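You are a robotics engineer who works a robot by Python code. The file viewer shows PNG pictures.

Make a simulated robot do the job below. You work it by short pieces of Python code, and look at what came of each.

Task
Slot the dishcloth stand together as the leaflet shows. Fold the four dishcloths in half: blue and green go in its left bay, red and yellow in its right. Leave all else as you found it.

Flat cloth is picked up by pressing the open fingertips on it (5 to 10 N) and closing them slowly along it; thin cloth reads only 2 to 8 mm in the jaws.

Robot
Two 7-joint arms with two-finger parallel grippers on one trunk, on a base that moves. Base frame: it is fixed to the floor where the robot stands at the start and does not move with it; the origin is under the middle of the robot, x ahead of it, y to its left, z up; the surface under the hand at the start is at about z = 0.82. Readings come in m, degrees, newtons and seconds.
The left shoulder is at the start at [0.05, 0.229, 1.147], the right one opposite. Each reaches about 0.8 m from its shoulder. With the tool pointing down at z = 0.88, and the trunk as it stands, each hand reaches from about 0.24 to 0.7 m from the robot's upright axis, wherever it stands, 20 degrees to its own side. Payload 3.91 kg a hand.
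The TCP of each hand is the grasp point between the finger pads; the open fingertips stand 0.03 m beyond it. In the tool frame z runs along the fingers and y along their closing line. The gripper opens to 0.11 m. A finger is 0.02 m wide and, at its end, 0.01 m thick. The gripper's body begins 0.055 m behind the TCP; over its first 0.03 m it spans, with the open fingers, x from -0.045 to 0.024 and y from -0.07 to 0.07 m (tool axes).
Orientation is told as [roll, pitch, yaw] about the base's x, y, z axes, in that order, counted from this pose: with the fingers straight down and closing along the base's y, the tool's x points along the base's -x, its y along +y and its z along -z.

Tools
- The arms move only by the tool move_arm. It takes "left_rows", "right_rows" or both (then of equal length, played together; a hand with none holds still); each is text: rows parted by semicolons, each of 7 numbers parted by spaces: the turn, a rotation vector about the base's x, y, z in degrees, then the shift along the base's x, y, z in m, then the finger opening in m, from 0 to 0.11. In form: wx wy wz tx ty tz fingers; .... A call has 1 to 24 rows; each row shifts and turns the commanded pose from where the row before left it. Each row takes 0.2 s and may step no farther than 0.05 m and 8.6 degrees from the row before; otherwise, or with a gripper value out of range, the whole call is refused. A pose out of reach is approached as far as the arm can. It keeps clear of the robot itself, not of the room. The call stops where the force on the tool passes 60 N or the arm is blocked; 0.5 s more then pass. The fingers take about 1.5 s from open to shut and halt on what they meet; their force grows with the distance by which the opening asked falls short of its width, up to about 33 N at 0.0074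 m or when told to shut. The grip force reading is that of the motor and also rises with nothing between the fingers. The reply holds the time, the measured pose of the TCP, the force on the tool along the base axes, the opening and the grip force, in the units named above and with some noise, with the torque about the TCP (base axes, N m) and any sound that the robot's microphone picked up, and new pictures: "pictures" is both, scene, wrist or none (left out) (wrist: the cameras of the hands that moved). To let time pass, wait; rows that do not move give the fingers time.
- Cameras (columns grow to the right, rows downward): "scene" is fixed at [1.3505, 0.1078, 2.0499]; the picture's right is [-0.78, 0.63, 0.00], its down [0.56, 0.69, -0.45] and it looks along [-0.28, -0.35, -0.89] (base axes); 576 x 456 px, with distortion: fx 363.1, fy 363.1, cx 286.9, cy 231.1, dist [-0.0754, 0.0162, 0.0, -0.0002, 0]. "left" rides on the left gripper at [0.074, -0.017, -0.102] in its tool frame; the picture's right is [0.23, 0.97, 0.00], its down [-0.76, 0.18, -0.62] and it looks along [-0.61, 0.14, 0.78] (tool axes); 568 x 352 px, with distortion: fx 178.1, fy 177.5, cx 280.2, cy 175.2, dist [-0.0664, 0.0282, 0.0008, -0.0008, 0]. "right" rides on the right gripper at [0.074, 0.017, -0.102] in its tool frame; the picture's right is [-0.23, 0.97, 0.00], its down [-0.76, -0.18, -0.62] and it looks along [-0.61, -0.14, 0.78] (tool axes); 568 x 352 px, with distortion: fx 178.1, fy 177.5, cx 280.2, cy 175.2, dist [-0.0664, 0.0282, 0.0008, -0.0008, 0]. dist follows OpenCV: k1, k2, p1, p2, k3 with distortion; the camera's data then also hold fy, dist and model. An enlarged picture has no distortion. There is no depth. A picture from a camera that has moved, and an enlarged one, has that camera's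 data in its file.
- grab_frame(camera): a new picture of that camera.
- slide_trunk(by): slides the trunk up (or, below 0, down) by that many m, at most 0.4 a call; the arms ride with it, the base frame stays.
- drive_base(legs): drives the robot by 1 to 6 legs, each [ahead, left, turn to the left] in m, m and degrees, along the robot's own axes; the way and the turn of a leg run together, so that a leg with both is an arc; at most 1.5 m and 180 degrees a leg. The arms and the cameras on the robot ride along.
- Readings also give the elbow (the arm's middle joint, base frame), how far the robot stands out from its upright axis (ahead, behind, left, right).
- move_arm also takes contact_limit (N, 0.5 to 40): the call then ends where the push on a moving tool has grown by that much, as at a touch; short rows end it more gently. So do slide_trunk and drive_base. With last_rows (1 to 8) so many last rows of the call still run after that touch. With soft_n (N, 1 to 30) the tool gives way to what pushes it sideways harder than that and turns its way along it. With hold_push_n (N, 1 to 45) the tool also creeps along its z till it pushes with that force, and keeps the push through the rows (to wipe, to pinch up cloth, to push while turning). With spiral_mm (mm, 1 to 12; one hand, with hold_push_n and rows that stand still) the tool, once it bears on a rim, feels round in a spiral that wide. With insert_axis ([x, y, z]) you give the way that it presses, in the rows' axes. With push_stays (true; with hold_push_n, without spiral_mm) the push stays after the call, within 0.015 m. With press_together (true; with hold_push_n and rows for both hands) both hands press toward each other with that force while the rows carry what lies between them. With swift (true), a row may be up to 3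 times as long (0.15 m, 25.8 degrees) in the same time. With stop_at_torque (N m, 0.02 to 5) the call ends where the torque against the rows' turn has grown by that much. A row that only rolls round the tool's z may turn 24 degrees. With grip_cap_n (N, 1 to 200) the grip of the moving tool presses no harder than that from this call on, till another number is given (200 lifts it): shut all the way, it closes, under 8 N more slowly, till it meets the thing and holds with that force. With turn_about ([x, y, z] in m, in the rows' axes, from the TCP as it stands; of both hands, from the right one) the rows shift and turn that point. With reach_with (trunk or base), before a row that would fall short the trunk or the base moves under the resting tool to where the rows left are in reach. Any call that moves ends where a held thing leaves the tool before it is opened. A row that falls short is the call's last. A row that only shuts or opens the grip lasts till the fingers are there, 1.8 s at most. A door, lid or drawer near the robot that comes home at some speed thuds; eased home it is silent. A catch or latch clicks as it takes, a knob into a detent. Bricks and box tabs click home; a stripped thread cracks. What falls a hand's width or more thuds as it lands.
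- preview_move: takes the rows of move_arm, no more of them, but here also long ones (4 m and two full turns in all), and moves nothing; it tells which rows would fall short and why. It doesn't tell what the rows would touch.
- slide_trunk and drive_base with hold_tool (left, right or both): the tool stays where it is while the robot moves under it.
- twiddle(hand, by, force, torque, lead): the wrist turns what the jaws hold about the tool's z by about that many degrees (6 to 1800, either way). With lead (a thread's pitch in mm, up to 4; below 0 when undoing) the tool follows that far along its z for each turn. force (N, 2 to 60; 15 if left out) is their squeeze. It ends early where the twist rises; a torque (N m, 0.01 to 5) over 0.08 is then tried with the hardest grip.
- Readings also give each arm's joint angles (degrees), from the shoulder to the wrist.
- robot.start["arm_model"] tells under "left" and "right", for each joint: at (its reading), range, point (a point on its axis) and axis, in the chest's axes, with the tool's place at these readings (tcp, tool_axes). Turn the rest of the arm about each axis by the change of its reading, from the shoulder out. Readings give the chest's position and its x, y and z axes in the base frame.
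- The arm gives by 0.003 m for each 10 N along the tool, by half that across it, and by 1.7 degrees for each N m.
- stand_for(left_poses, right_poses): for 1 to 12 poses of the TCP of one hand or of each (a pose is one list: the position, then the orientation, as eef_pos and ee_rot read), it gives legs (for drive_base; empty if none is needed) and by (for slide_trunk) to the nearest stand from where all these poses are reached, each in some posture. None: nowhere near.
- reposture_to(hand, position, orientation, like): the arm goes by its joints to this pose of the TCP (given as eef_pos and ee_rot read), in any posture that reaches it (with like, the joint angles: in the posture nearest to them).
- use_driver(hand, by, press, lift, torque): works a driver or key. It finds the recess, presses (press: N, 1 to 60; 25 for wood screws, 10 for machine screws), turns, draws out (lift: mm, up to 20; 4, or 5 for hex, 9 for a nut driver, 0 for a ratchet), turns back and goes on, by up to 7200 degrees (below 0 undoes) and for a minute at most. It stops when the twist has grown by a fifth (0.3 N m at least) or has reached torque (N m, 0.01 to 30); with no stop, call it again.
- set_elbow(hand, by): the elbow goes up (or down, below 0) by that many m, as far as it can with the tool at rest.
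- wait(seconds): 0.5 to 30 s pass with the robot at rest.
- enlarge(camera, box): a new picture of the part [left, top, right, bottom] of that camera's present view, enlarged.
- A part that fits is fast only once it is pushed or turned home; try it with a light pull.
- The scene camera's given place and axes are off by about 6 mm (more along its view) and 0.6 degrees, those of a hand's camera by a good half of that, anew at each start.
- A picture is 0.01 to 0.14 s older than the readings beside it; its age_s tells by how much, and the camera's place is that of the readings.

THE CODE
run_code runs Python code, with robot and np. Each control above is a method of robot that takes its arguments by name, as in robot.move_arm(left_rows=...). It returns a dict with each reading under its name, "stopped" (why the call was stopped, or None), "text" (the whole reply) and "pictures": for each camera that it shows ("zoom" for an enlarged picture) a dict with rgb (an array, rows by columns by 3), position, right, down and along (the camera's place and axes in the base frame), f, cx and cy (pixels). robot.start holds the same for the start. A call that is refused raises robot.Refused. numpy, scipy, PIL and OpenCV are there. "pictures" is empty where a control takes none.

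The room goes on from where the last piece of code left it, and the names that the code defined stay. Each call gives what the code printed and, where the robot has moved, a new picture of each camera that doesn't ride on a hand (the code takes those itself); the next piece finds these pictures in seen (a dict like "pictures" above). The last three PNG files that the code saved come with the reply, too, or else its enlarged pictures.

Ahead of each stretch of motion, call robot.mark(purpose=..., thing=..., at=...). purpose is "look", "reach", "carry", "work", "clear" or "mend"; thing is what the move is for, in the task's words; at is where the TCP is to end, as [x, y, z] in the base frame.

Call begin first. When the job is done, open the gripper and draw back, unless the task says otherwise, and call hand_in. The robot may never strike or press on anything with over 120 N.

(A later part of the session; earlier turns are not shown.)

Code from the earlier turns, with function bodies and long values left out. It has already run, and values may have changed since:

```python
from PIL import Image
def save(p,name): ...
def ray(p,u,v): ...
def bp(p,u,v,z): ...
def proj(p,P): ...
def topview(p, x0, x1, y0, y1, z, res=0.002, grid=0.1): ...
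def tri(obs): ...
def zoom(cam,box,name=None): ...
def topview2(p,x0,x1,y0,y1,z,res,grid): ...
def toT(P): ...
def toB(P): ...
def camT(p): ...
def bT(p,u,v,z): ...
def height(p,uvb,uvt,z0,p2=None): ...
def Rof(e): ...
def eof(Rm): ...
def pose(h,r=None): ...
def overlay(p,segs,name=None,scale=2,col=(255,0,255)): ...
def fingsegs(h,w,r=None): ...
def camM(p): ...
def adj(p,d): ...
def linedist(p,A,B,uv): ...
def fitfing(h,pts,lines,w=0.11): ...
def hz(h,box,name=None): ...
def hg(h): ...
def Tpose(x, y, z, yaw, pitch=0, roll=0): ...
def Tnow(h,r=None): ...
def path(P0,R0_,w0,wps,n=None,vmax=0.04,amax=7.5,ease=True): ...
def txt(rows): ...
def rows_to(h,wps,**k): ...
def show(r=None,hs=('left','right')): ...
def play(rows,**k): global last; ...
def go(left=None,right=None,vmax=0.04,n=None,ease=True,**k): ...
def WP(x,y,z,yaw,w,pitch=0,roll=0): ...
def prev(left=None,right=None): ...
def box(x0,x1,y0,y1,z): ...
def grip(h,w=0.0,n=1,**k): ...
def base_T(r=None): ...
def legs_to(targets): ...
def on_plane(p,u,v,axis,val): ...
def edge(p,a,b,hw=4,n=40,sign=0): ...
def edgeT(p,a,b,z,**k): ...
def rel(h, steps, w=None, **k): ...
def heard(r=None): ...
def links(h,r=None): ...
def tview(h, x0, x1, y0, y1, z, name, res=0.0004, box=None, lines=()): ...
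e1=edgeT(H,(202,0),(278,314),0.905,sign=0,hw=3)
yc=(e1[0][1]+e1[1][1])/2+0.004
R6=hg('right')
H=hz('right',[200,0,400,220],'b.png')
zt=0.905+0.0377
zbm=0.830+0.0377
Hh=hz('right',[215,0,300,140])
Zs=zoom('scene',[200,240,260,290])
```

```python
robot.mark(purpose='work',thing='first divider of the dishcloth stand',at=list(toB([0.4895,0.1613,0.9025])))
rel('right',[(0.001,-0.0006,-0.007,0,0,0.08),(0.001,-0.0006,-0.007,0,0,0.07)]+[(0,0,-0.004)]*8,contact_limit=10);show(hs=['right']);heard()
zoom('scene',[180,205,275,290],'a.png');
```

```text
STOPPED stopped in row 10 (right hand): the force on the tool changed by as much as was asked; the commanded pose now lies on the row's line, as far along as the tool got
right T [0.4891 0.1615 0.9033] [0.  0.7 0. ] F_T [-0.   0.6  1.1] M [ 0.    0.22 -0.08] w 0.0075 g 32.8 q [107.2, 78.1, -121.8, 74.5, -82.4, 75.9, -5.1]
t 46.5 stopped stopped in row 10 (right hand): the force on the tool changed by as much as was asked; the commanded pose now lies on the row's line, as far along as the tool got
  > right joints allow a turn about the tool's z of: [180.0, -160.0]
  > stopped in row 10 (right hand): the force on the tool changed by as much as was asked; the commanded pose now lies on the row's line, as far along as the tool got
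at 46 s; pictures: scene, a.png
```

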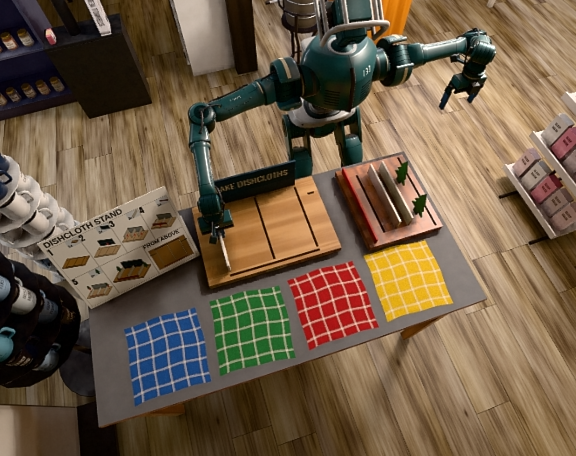

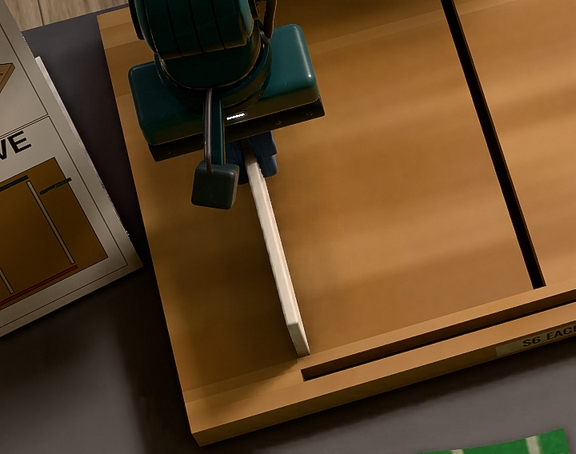

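```python
rel('right',[(0,0,-0.004)]*2+[(0,0,0)]*1);show(hs=['right']);heard()
robot.mark(purpose='clear',thing='first divider of the dishcloth stand',at=list(toB([0.485,0.15,0.97])))
rel('right',[(0,0,0.007)],w=0.028)
robot.mark(purpose='reach',thing='second divider of the dishcloth stand',at=list(toB([0.474,-0.467,0.903])))
go(right=[WP(0.488,0.1615,0.95,0,0.028),WP(0.485,0.11,0.985,0,0.028),WP(0.476,-0.38,0.99,0,0.028),WP(0.474,-0.4668,0.955,0,0.028)])
show(hs=['right']);links('right');heard()
H=hz('right',[200,0,400,220]);overlay(H,[box(0.34,0.61,-0.4708,-0.4628,0.905)]+fingsegs('right',0.028),'b.png');
```

```text
right T [0.4892 0.1615 0.903 ] [0.1 0.8 0.1] F_T [ 1.6  2.2 16. ] M [ 0.12 -0.02 -0.19] w 0.0075 g 32.9 q [106.7, 77.8, -121.7, 74.1, -82.3, 75.6, -5.4]
t 47.1 stopped None
  > right joints allow a turn about the tool's z of: [180.0, -160.0]
right T [ 0.4738 -0.4668  0.9556] [ 0.1 -0.1 -0.1] F_T [-0.   0.1  0. ] M [-0.01 -0.    0.  ] w 0.0285 g 0.1 q [104.1, 2.9, -107.6, 83.4, -73.4, 75.5, 76.5]
t 52.0 stopped None
right shoulder [ 0.863 -0.183  1.146] elbow [ 0.56  -0.188  1.216] wrist [ 0.473 -0.467  1.146]
  > right joints allow a turn about the tool's z of: [100.0, -250.0]
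at 52 s; pictures: scene, b.png
```

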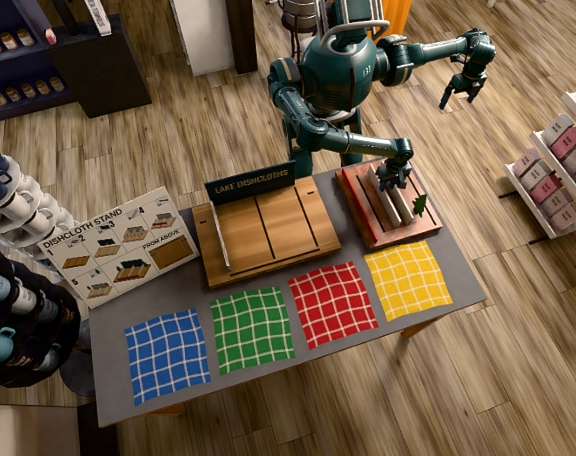

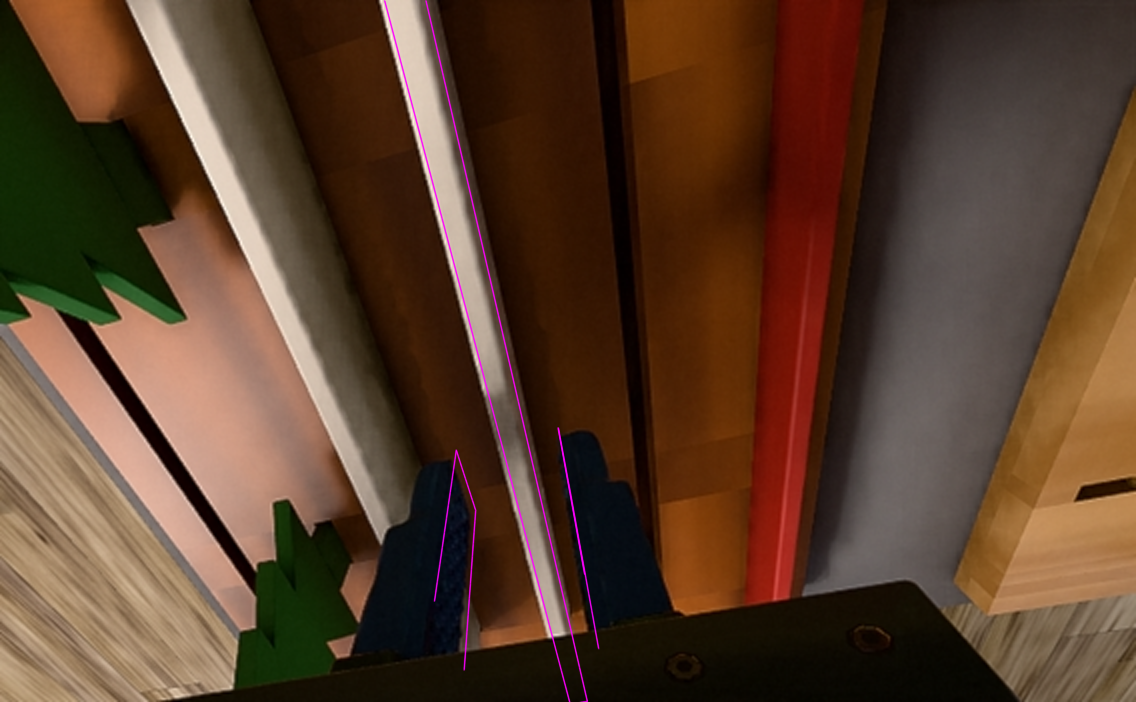

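```python
yc=-0.4667
go(right=[WP(0.471,yc,0.903,0,0.026)],vmax=0.025)
grip('right',0.0);show(hs=['right'])
robot.mark(purpose='carry',thing='second divider of the dishcloth stand',at=list(toB([0.489,0.0,0.93])))
go(right=[WP(0.471,yc,0.935,0,0),WP(0.472,yc+0.015,0.975,0,0),WP(0.478,-0.30,0.99,0,0),WP(0.486,-0.05,0.965,0,0),WP(0.489,0.0,0.935,0,0)])
show(hs=['right']);links('right');heard()
R7=hg('right');Image.fromarray(R7['rgb']).resize((1136,704),Image.LANCZOS).save('a.png')
Hh=hz('right',[215,0,300,140]);overlay(Hh,[],'b.png')
Zs=zoom('scene',[245,225,305,275]);overlay(Zs,[],'c.png');
```

```text
right T [ 0.4717 -0.4664  0.9037] [-0.5  0.  -0.1] F_T [-0.1 -0.1  1. ] M [-0.01 -0.05 -0.01] w 0.0075 g 32.7 q [98.9, 2.2, -111.0, 82.5, -77.7, 70.6, 76.9]
t 53.7 stopped None
right T [0.4885 0.0007 0.9336] [0.2 0.2 0.1] F_T [-0.1 -0.1 -0.9] M [ 0.01 -0.01  0.  ] w 0.0075 g 32.8 q [110.9, 74.4, -119.3, 101.5, -86.6, 80.0, 25.6]
t 57.1 stopped None
right shoulder [ 0.863 -0.183  1.147] elbow [0.764 0.11  1.174] wrist [0.489 0.    1.124]
  > right joints allow a turn about the tool's z of: [140.0, -190.0]
at 57 s; pictures: scene, a.png, b.png, c.png
```

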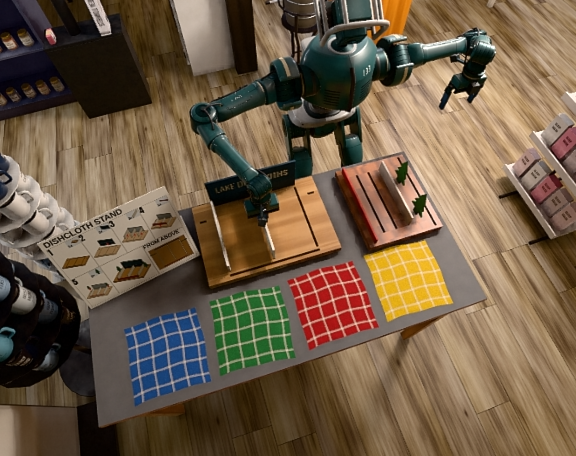

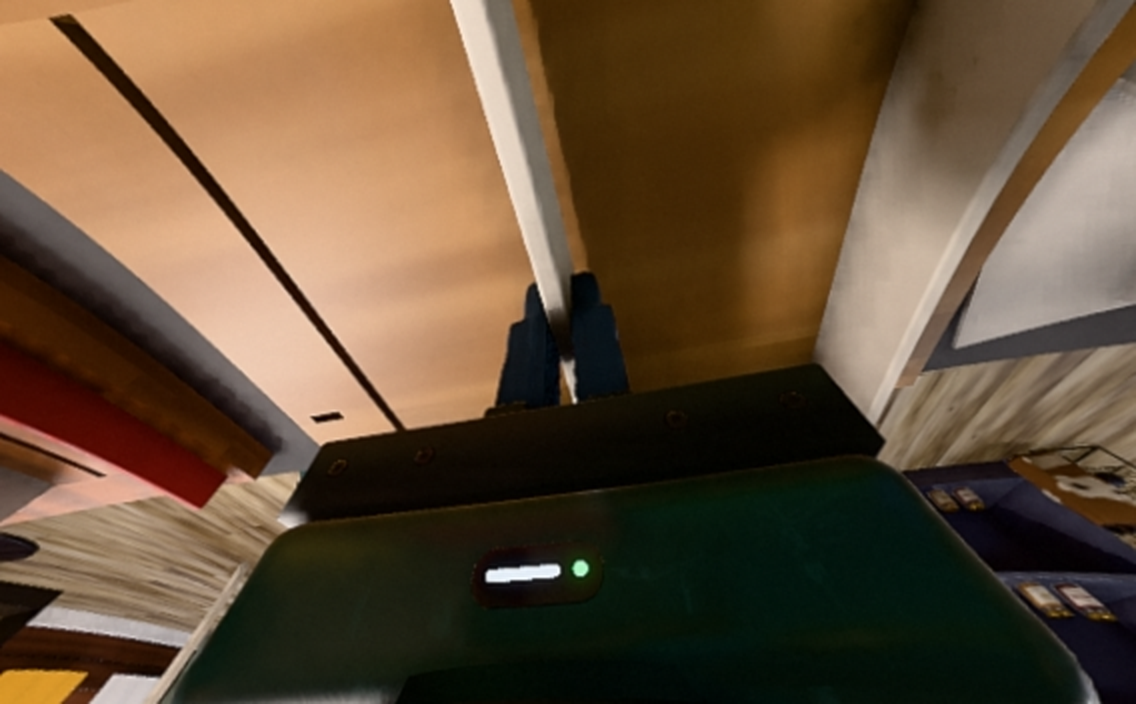

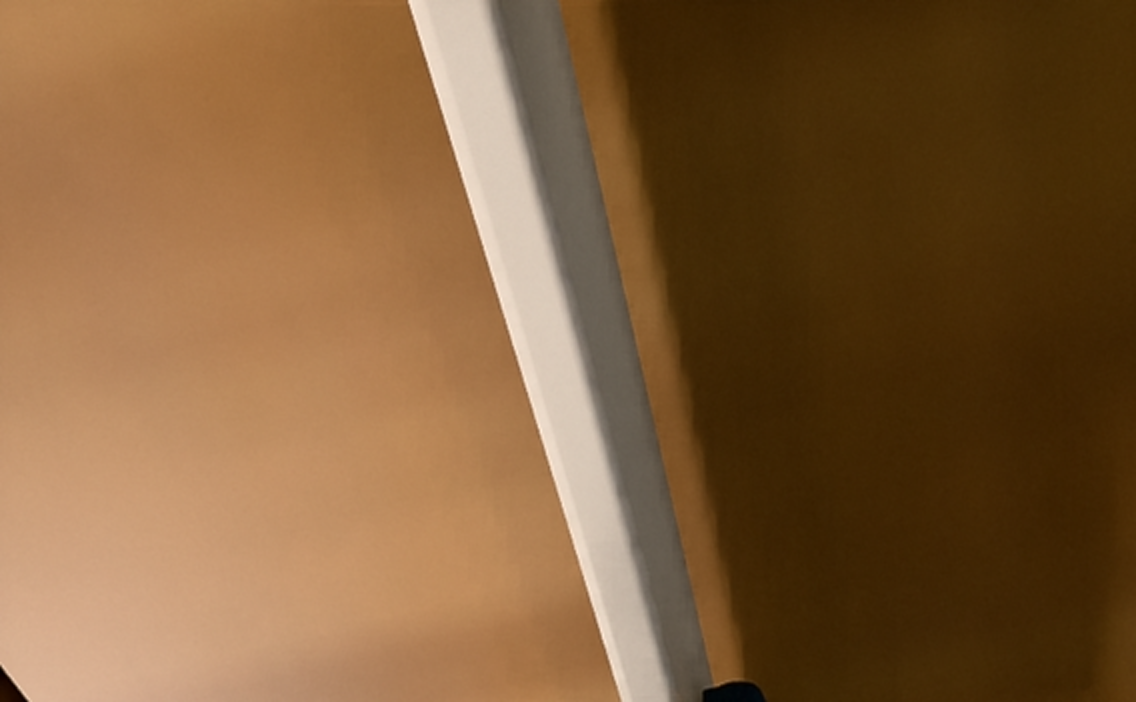

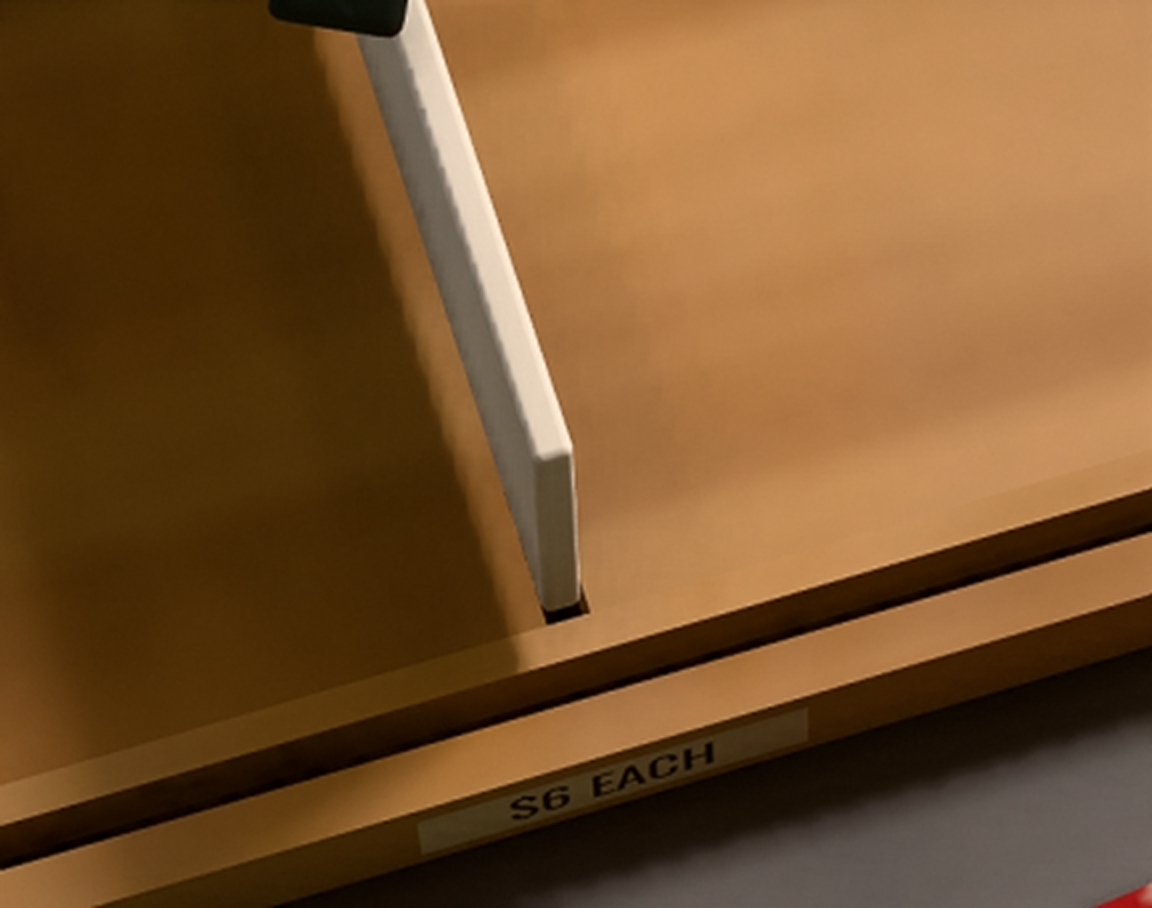

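```python
zbm=0.860;zt=0.9345
print('scene: top',bT(Zs,534/2,458/2,zt),bT(Zs,572/2,448/2,zt),'bottom',bT(Zs,540/2,613/2,zbm),bT(Zs,581/2,602/2,zbm),'slot',bT(Zs,546/2,625/2,.848),bT(Zs,590/2,612/2,.848))
print('scene yaw',edgeT(Zs,(179,20),(269,300),zbm,hw=3),edgeT(Zs,(208,2),(286,221),zt,hw=3))
print('hand bottom edge',edgeT(Hh,(280,0),(355.5,340),zbm,hw=2.5))
Ha=hz('right',[20,0,220,220]);Hb=hz('right',[380,0,500,200])
def P2(p,q,z): return tuple(proj(p,toB([*q,z]))[0])
def fitline(p,a,b,z,**k): return edgeT(p,P2(p,a,z),P2(p,b,z),z,**k)
print('R slot +y',fitline(Ha,(0.38,-0.161),(0.58,-0.161),0.848,hw=3),'-y',fitline(Ha,(0.38,-0.170),(0.58,-0.170),0.848,hw=3))
print('L foot',fitline(Hb,(0.44,0.157),(0.58,0.157),0.848,hw=4))
```

```text
scene: top [0.359  0.0042 0.9345] [ 0.3588 -0.003   0.9345] bottom [0.3593 0.0057 0.86  ] [ 0.3591 -0.0026  0.86  ] slot [0.3614 0.0042 0.848 ] [ 0.3614 -0.0048  0.848 ]
scene yaw (array([0.4911, 0.0055, 0.86  ]), array([0.362 , 0.0052, 0.86  ]), 0.14, 0.08, 39) (array([ 0.4568, -0.0027,  0.9345]), array([ 0.36  , -0.0032,  0.9345]), 0.28, 0.1, 33)
hand bottom edge (array([0.3887, 0.0034, 0.86  ]), array([0.5004, 0.0034, 0.86  ]), 0.02, 0.05, 40)
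R slot +y (array([ 0.3803, -0.1622,  0.848 ]), array([ 0.5811, -0.1632,  0.848 ]), -0.26, 0.02, 40) -y (array([ 0.3802, -0.171 ,  0.848 ]), array([ 0.5808, -0.1715,  0.848 ]), -0.14, 0.02, 40)
L foot (array([0.4393, 0.1554, 0.848 ]), array([0.5788, 0.155 , 0.848 ]), -0.17, 0.08, 40)
at 57 s; pictures: 109_zoom.png, 110_zoom.png
```

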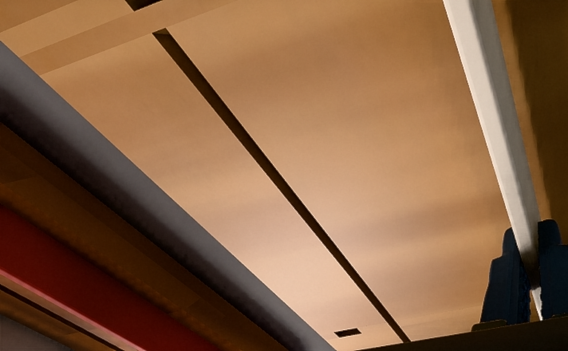

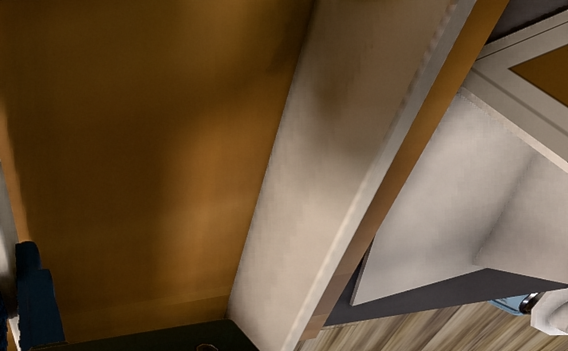

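```python
robot.mark(purpose='work',thing='second divider of the dishcloth stand',at=list(toB([0.4915,-0.002,0.903])))
rel('right',[(0.002,-0.0015,-0.003,0,0,-0.1),(0.001,-0.0008,-0.004,0,0,-0.1)]+[(0,0,-0.004)]*8,contact_limit=10);show(hs=['right']);heard()
zoom('scene',[225,195,320,280],'a.png');
```

```text
STOPPED stopped in row 10 (right hand): the force on the tool changed by as much as was asked; the commanded pose now lies on the row's line, as far along as the tool got
right T [ 0.4913 -0.0019  0.9039] [ 0.5  0.4 -0.2] F_T [0.7 0.8 1.1] M [ 0.06 -0.02 -0.02] w 0.0075 g 32.5 q [106.9, 74.1, -120.0, 101.9, -88.9, 75.6, 27.1]
t 59.7 stopped stopped in row 10 (right hand): the force on the tool changed by as much as was asked; the commanded pose now lies on the row's line, as far along as the tool got
  > right joints allow a turn about the tool's z of: [140.0, -200.0]
  > stopped in row 10 (right hand): the force on the tool changed by as much as was asked; the commanded pose now lies on the row's line, as far along as the tool got
at 60 s; pictures: scene, a.png
```

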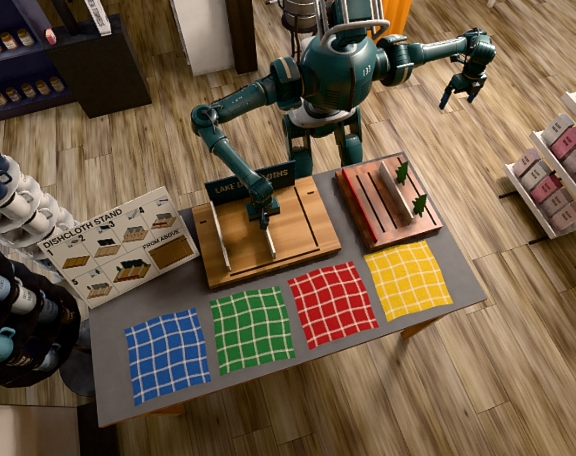

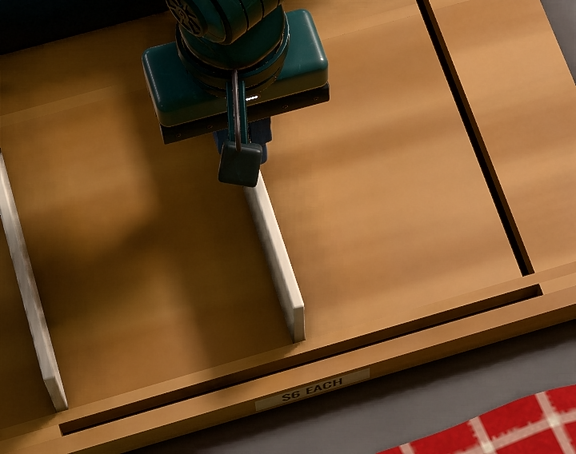

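```python
rel('right',[(0,0,-0.004)]*2+[(0,0,0)]*1);show(hs=['right']);heard()
robot.mark(purpose='clear',thing='second divider of the dishcloth stand',at=list(toB([0.488,-0.02,0.97])))
rel('right',[(0,0,0.007)],w=0.028)
robot.mark(purpose='reach',thing='third divider of the dishcloth stand',at=list(toB([0.461,-0.517,0.91])))
go(right=[WP(0.490,-0.002,0.95,0,0.028),WP(0.485,-0.05,0.98,0,0.028),WP(0.465,-0.43,0.985,0,0.028),WP(0.461,-0.5167,0.955,0,0.028)])
show(hs=['right']);links('right');heard()
H=hz('right',[130,0,400,220]);overlay(H,[box(0.34,0.61,-0.5208,-0.5128,0.905)]+fingsegs('right',0.028),'b.png');
zoom('scene',[360,125,455,235],'c.png');
```

```text
right T [ 0.4913 -0.0021  0.9038] [ 0.7  0.4 -0.2] F_T [ 2.4  3.3 17.1] M [ 0.15 -0.02 -0.01] w 0.0075 g 32.7 q [106.5, 73.8, -119.8, 101.6, -89.0, 75.5, 27.1]
t 60.4 stopped None
  > right joints allow a turn about the tool's z of: [140.0, -200.0]
right T [ 0.4606 -0.5167  0.9552] [ 0.2 -0.3 -0.1] F_T [-0.1 -0.2 -0.1] M [ 0.02 -0.02  0.  ] w 0.0285 g 0.1 q [100.6, -6.6, -105.2, 69.6, -73.9, 79.0, 73.6]
t 64.9 stopped None
right shoulder [ 0.863 -0.183  1.147] elbow [ 0.562 -0.24   1.199] wrist [ 0.46  -0.517  1.145]
  > right joints allow a turn about the tool's z of: [100.0, -240.0]
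at 65 s; pictures: scene, b.png, c.png
```

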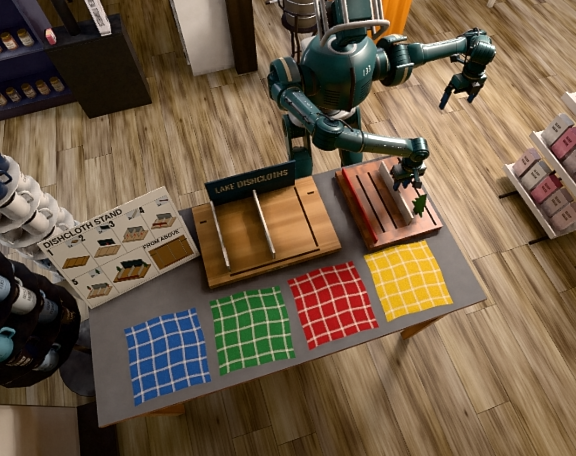

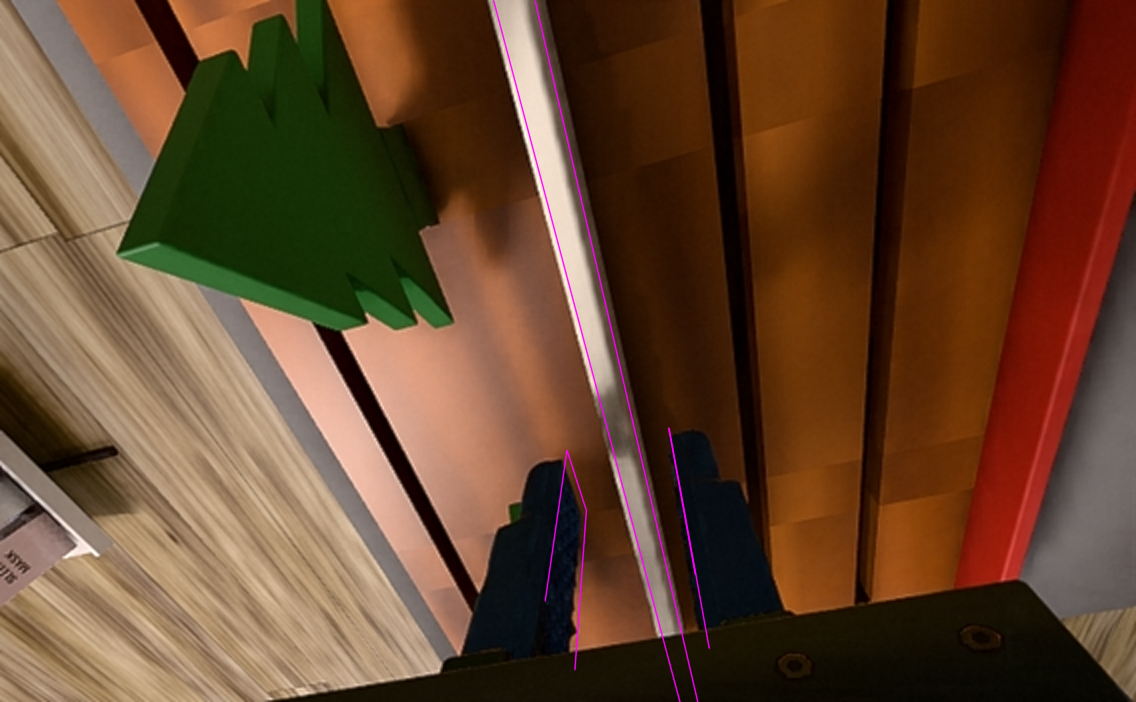

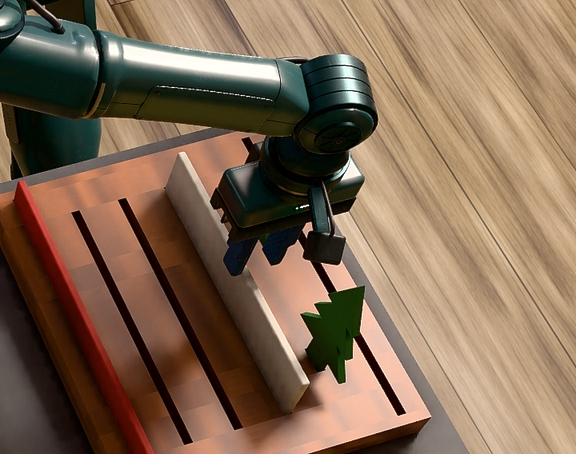

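```python
print('near tree tip',bT(H,116/2,254/2,0.98),bT(H,158/2,243/2,0.98),'trunk',bT(H,403/2,124/2,0.848),bT(H,439/2,223/2,0.848))
Htree=H
yc=-0.5167
go(right=[WP(0.460,yc,0.911,0,0.026)],vmax=0.02)
grip('right',0.0);show(hs=['right'])
robot.mark(purpose='carry',thing='third divider of the dishcloth stand',at=list(toB([0.481,-0.164,0.94])))
go(right=[WP(0.460,yc,0.945,0,0),WP(0.461,yc+0.02,0.98,0,0),WP(0.468,-0.35,0.995,0,0),WP(0.477,-0.20,0.975,0,0),WP(0.480,-0.1655,0.942,0,0)])
show(hs=['right']);links('right');heard()
Hh=hz('right',[215,0,300,140]);overlay(Hh,[],'b.png')
Zs=zoom('scene',[290,212,350,262]);overlay(Zs,[],'c.png');
```

```text
near tree tip [ 0.3844 -0.567   0.98  ] [ 0.3846 -0.5609  0.98  ] trunk [ 0.3725 -0.5635  0.848 ] [ 0.3987 -0.564   0.848 ]
right T [ 0.4599 -0.5167  0.9111] [-0.3  0.2  0.2] F_T [ 0.1 -0.3 -0.1] M [-0.06 -0.01 -0.08] w 0.0075 g 32.9 q [96.4, -7.0, -108.1, 69.4, -77.1, 74.5, 73.8]
t 66.7 stopped None
right T [ 0.48  -0.165  0.942] [ 0.4  0.1 -0.3] F_T [-0.1 -0.  -0.8] M [0. 0. 0.] w 0.0075 g 33.2 q [106.9, 54.3, -113.9, 109.8, -84.3, 77.6, 53.5]
t 69.6 stopped None
right shoulder [ 0.863 -0.183  1.147] elbow [0.672 0.057 1.196] wrist [ 0.48  -0.166  1.132]
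  > right joints allow a turn about the tool's z of: [120.0, -220.0]
at 70 s; pictures: scene, b.png, c.png
```

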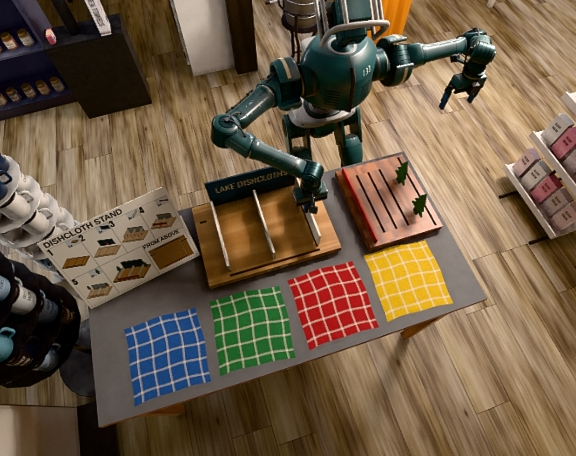

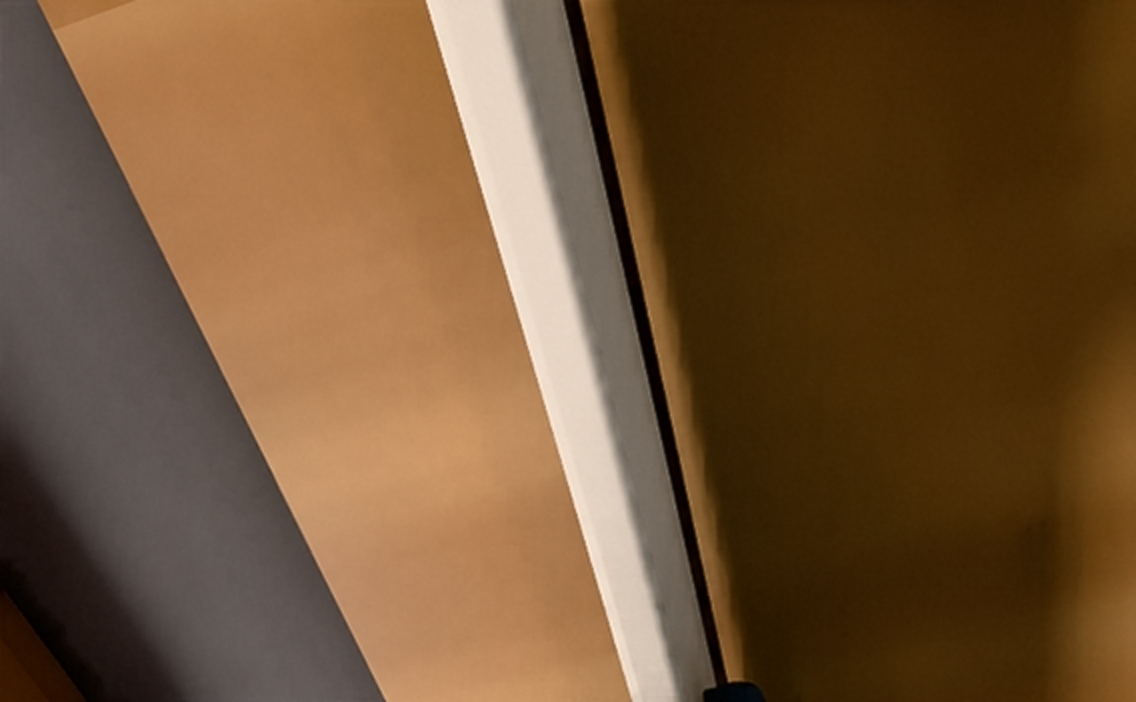

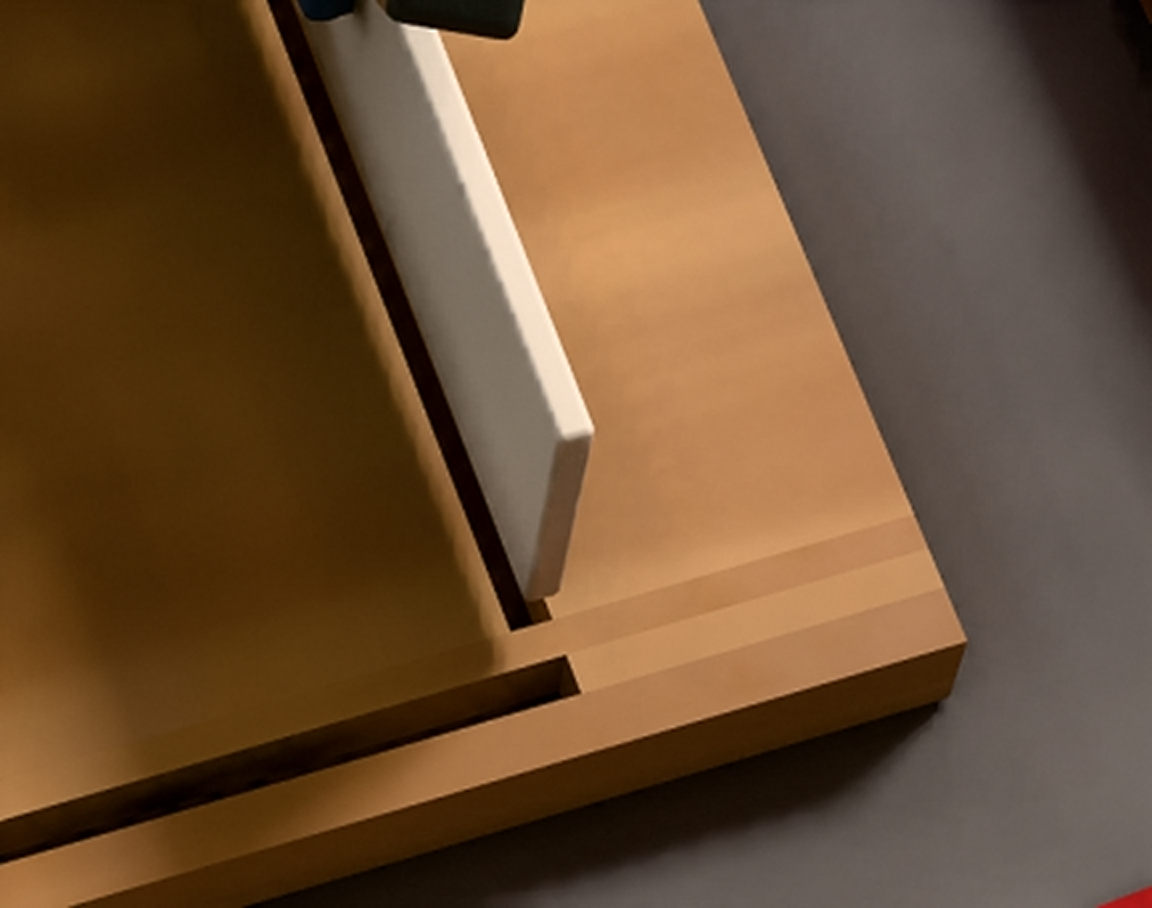

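```python
zbm=0.861;zt=0.9355
print('scene: top',bT(Zs,556/2,441/2,zt),bT(Zs,595/2,432/2,zt),'bottom',bT(Zs,526/2,603/2,zbm),bT(Zs,560/2,595/2,zbm),'slot',bT(Zs,511/2,631/2,.848),bT(Zs,552/2,620/2,.848))
print('scene yaw',edgeT(Zs,(152,12),(262,298),zbm,hw=3),edgeT(Zs,(134,0),(254,312),.848,hw=3))
print('hand bottom edge',edgeT(Hh,(281,0),(357,340),zbm,hw=2.5),'slot',edgeT(Hh,(290,0),(363,340),.848,hw=2.5))
```

```text
scene: top [ 0.3608 -0.1611  0.9355] [ 0.3604 -0.1688  0.9355] bottom [ 0.3613 -0.1612  0.861 ] [ 0.3609 -0.1682  0.861 ] slot [ 0.3617 -0.1592  0.848 ] [ 0.3615 -0.1678  0.848 ]
scene yaw (array([ 0.4996, -0.1611,  0.861 ]), array([ 0.3628, -0.161 ,  0.861 ]), -0.04, 0.11, 40) (array([ 0.5143, -0.159 ,  0.848 ]), array([ 0.3633, -0.159 ,  0.848 ]), -0.02, 0.02, 40)
hand bottom edge (array([ 0.3794, -0.1614,  0.861 ]), array([ 0.496 , -0.1622,  0.861 ]), -0.4, 0.03, 40) slot (array([ 0.3782, -0.1596,  0.848 ]), array([ 0.503 , -0.1601,  0.848 ]), -0.25, 0.03, 40)
at 70 s; pictures: none, as the robot has not moved
```

```python
robot.mark(purpose='work',thing='third divider of the dishcloth stand',at=list(toB([0.4813,-0.1636,0.911])))
rel('right',[(0.0009,0.001,-0.003,0,0,0.08),(0.0005,0.0004,-0.004)]+[(0,0,-0.004)]*8,contact_limit=10);show(hs=['right']);heard()
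zoom('scene',[255,175,350,270],'a.png');
```

```text
STOPPED stopped in row 10 (right hand): the force on the tool changed by as much as was asked; the commanded pose now lies on the row's line, as far along as the tool got
right T [ 0.4808 -0.1636  0.9116] [ 0.4  0.3 -0.3] F_T [0.3 0.6 0.8] M [0.01 0.14 0.01] w 0.0075 g 33.0 q [103.7, 53.8, -116.0, 109.6, -87.7, 73.5, 54.2]
t 72.2 stopped stopped in row 10 (right hand): the force on the tool changed by as much as was asked; the commanded pose now lies on the row's line, as far along as the tool got
  > right joints allow a turn about the tool's z of: [120.0, -220.0]
  > stopped in row 10 (right hand): the force on the tool changed by as much as was asked; the commanded pose now lies on the row's line, as far along as the tool got
at 72 s; pictures: scene, a.png
```

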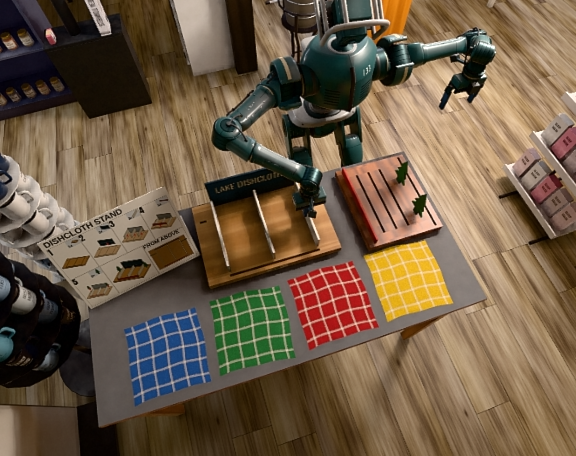

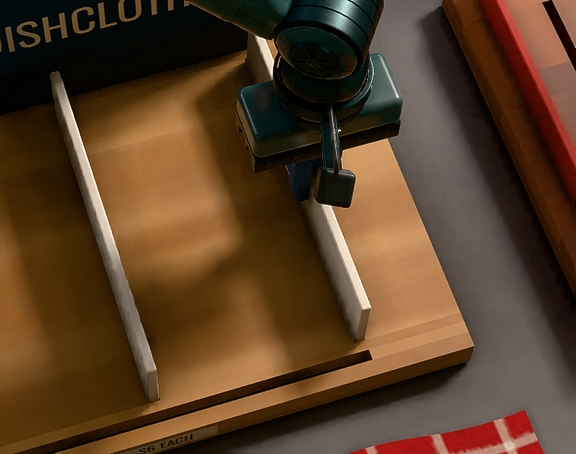

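```python
rel('right',[(0,0,-0.004)]*2+[(0,0,0)]*1);show(hs=['right']);heard()
robot.mark(purpose='clear',thing='third divider of the dishcloth stand',at=list(toB([0.475,-0.18,0.96])))
rel('right',[(0,0,0.007)],w=0.028)
robot.mark(purpose='reach',thing='front rail of the dishcloth stand',at=list(toB([0.446,-0.368,0.886])))
go(right=[WP(0.480,-0.1636,0.948,0,0.028),WP(0.472,-0.21,0.968,0,0.028),WP(0.45,-0.335,0.96,0,0.028),WP(0.446,-0.368,0.93,0,0.028)])
show(hs=['right']);links('right');heard()
H=hz('right',[200,0,400,220]);overlay(H,[box(0.31,0.64,-0.372,-0.364,0.881)]+fingsegs('right',0.028),'b.png');
print(fitline(H,(0.37,-0.372),(0.5,-0.372),0.881,hw=5))
```

```text
right T [ 0.4808 -0.1638  0.9115] [ 0.6  0.3 -0.3] F_T [ 1.   3.3 17.3] M [ 0.12 -0.12  0.03] w 0.0075 g 33.1 q [103.4, 53.6, -115.9, 109.3, -87.8, 73.5, 54.2]
t 72.8 stopped None
  > right joints allow a turn about the tool's z of: [110.0, -220.0]
right T [ 0.4461 -0.3679  0.9298] [ 0.4 -0.1  0. ] F_T [0.  0.2 0. ] M [-0.04  0.01  0.  ] w 0.0285 g 0.0 q [100.2, 18.5, -108.7, 90.5, -80.1, 75.1, 69.4]
t 75.8 stopped None
right shoulder [ 0.863 -0.183  1.149] elbow [ 0.566 -0.104  1.196] wrist [ 0.446 -0.369  1.12 ]
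  > right joints allow a turn about the tool's z of: [120.0, -240.0]
(array([ 0.37  , -0.3723,  0.881 ]), array([ 0.5001, -0.3728,  0.881 ]), -0.19, 0.1, 36)
at 76 s; pictures: scene, b.png
```

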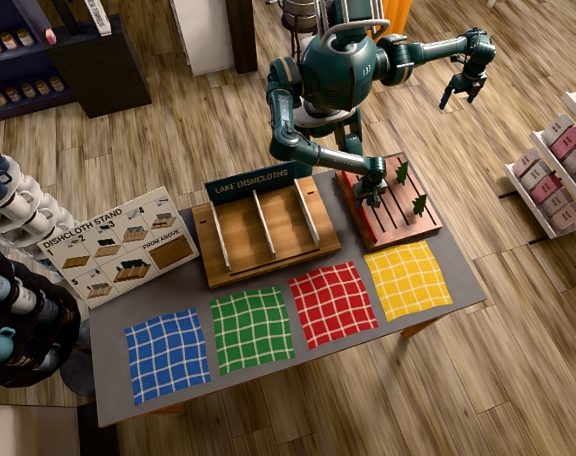

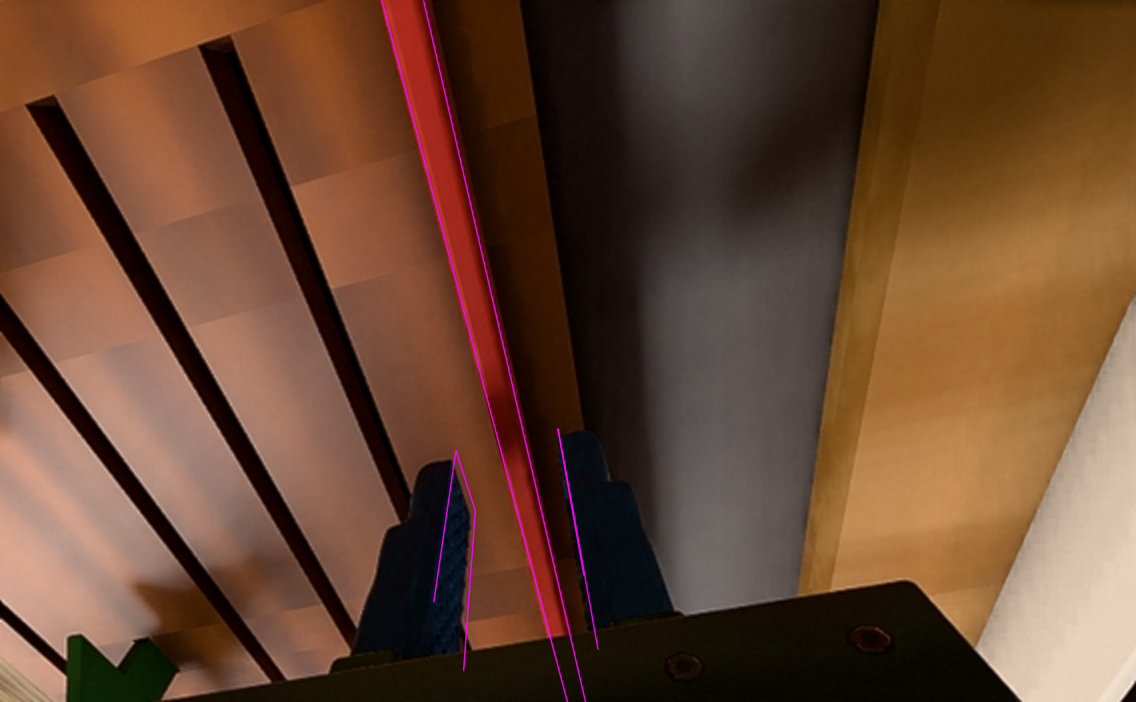

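```python
yc=-0.3678
go(right=[WP(0.446,yc,0.886,0,0.026)],vmax=0.02)
grip('right',0.0);show(hs=['right'])
robot.mark(purpose='carry',thing='front rail of the dishcloth stand',at=list(toB([0.344,-0.029,0.91])))
wps=[WP(0.446,yc,0.92,0,0),WP(0.435,yc+0.005,0.975,3,0),WP(0.38,-0.27,0.995,30,0),WP(0.342,-0.08,0.99,78,0),WP(0.337,-0.03,0.965,90,0),WP(0.342,-0.029,0.918,90,0)]
prev(right=wps)
go(right=wps)
show(hs=['right']);links('right');heard()
R8=hg('right');Image.fromarray(R8['rgb']).resize((1136,704),Image.LANCZOS).save('a.png')
Za=zoom('scene',[200,240,260,290]);overlay(Za,[],'b.png');
Zs=zoom('scene',[290,218,350,268]);overlay(Zs,[],'c.png');
```

```text
right T [ 0.446  -0.3681  0.8854] [-0.2  0.1 -0.1] F_T [0.1 0.  0.2] M [-0.02  0.   -0.01] w 0.0075 g 32.6 q [95.7, 17.9, -111.0, 89.5, -84.1, 70.7, 70.0]
t 77.6 stopped None
every row is in reach
right T [ 0.3422 -0.0284  0.9184] [-0.  -0.3 89.7] F_T [-0.   0.1 -0.9] M [-0.03 -0.01  0.  ] w 0.0075 g 33.0 q [92.8, 46.3, -104.1, 61.5, -82.7, 80.4, -75.1]
t 81.2 stopped None
right shoulder [ 0.863 -0.183  1.15 ] elbow [0.634 0.027 1.157] wrist [ 0.342 -0.029  1.108]
  > right joints allow a turn about the tool's z of: [250.0, -90.0]
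at 81 s; pictures: scene, a.png, b.png, c.png
```

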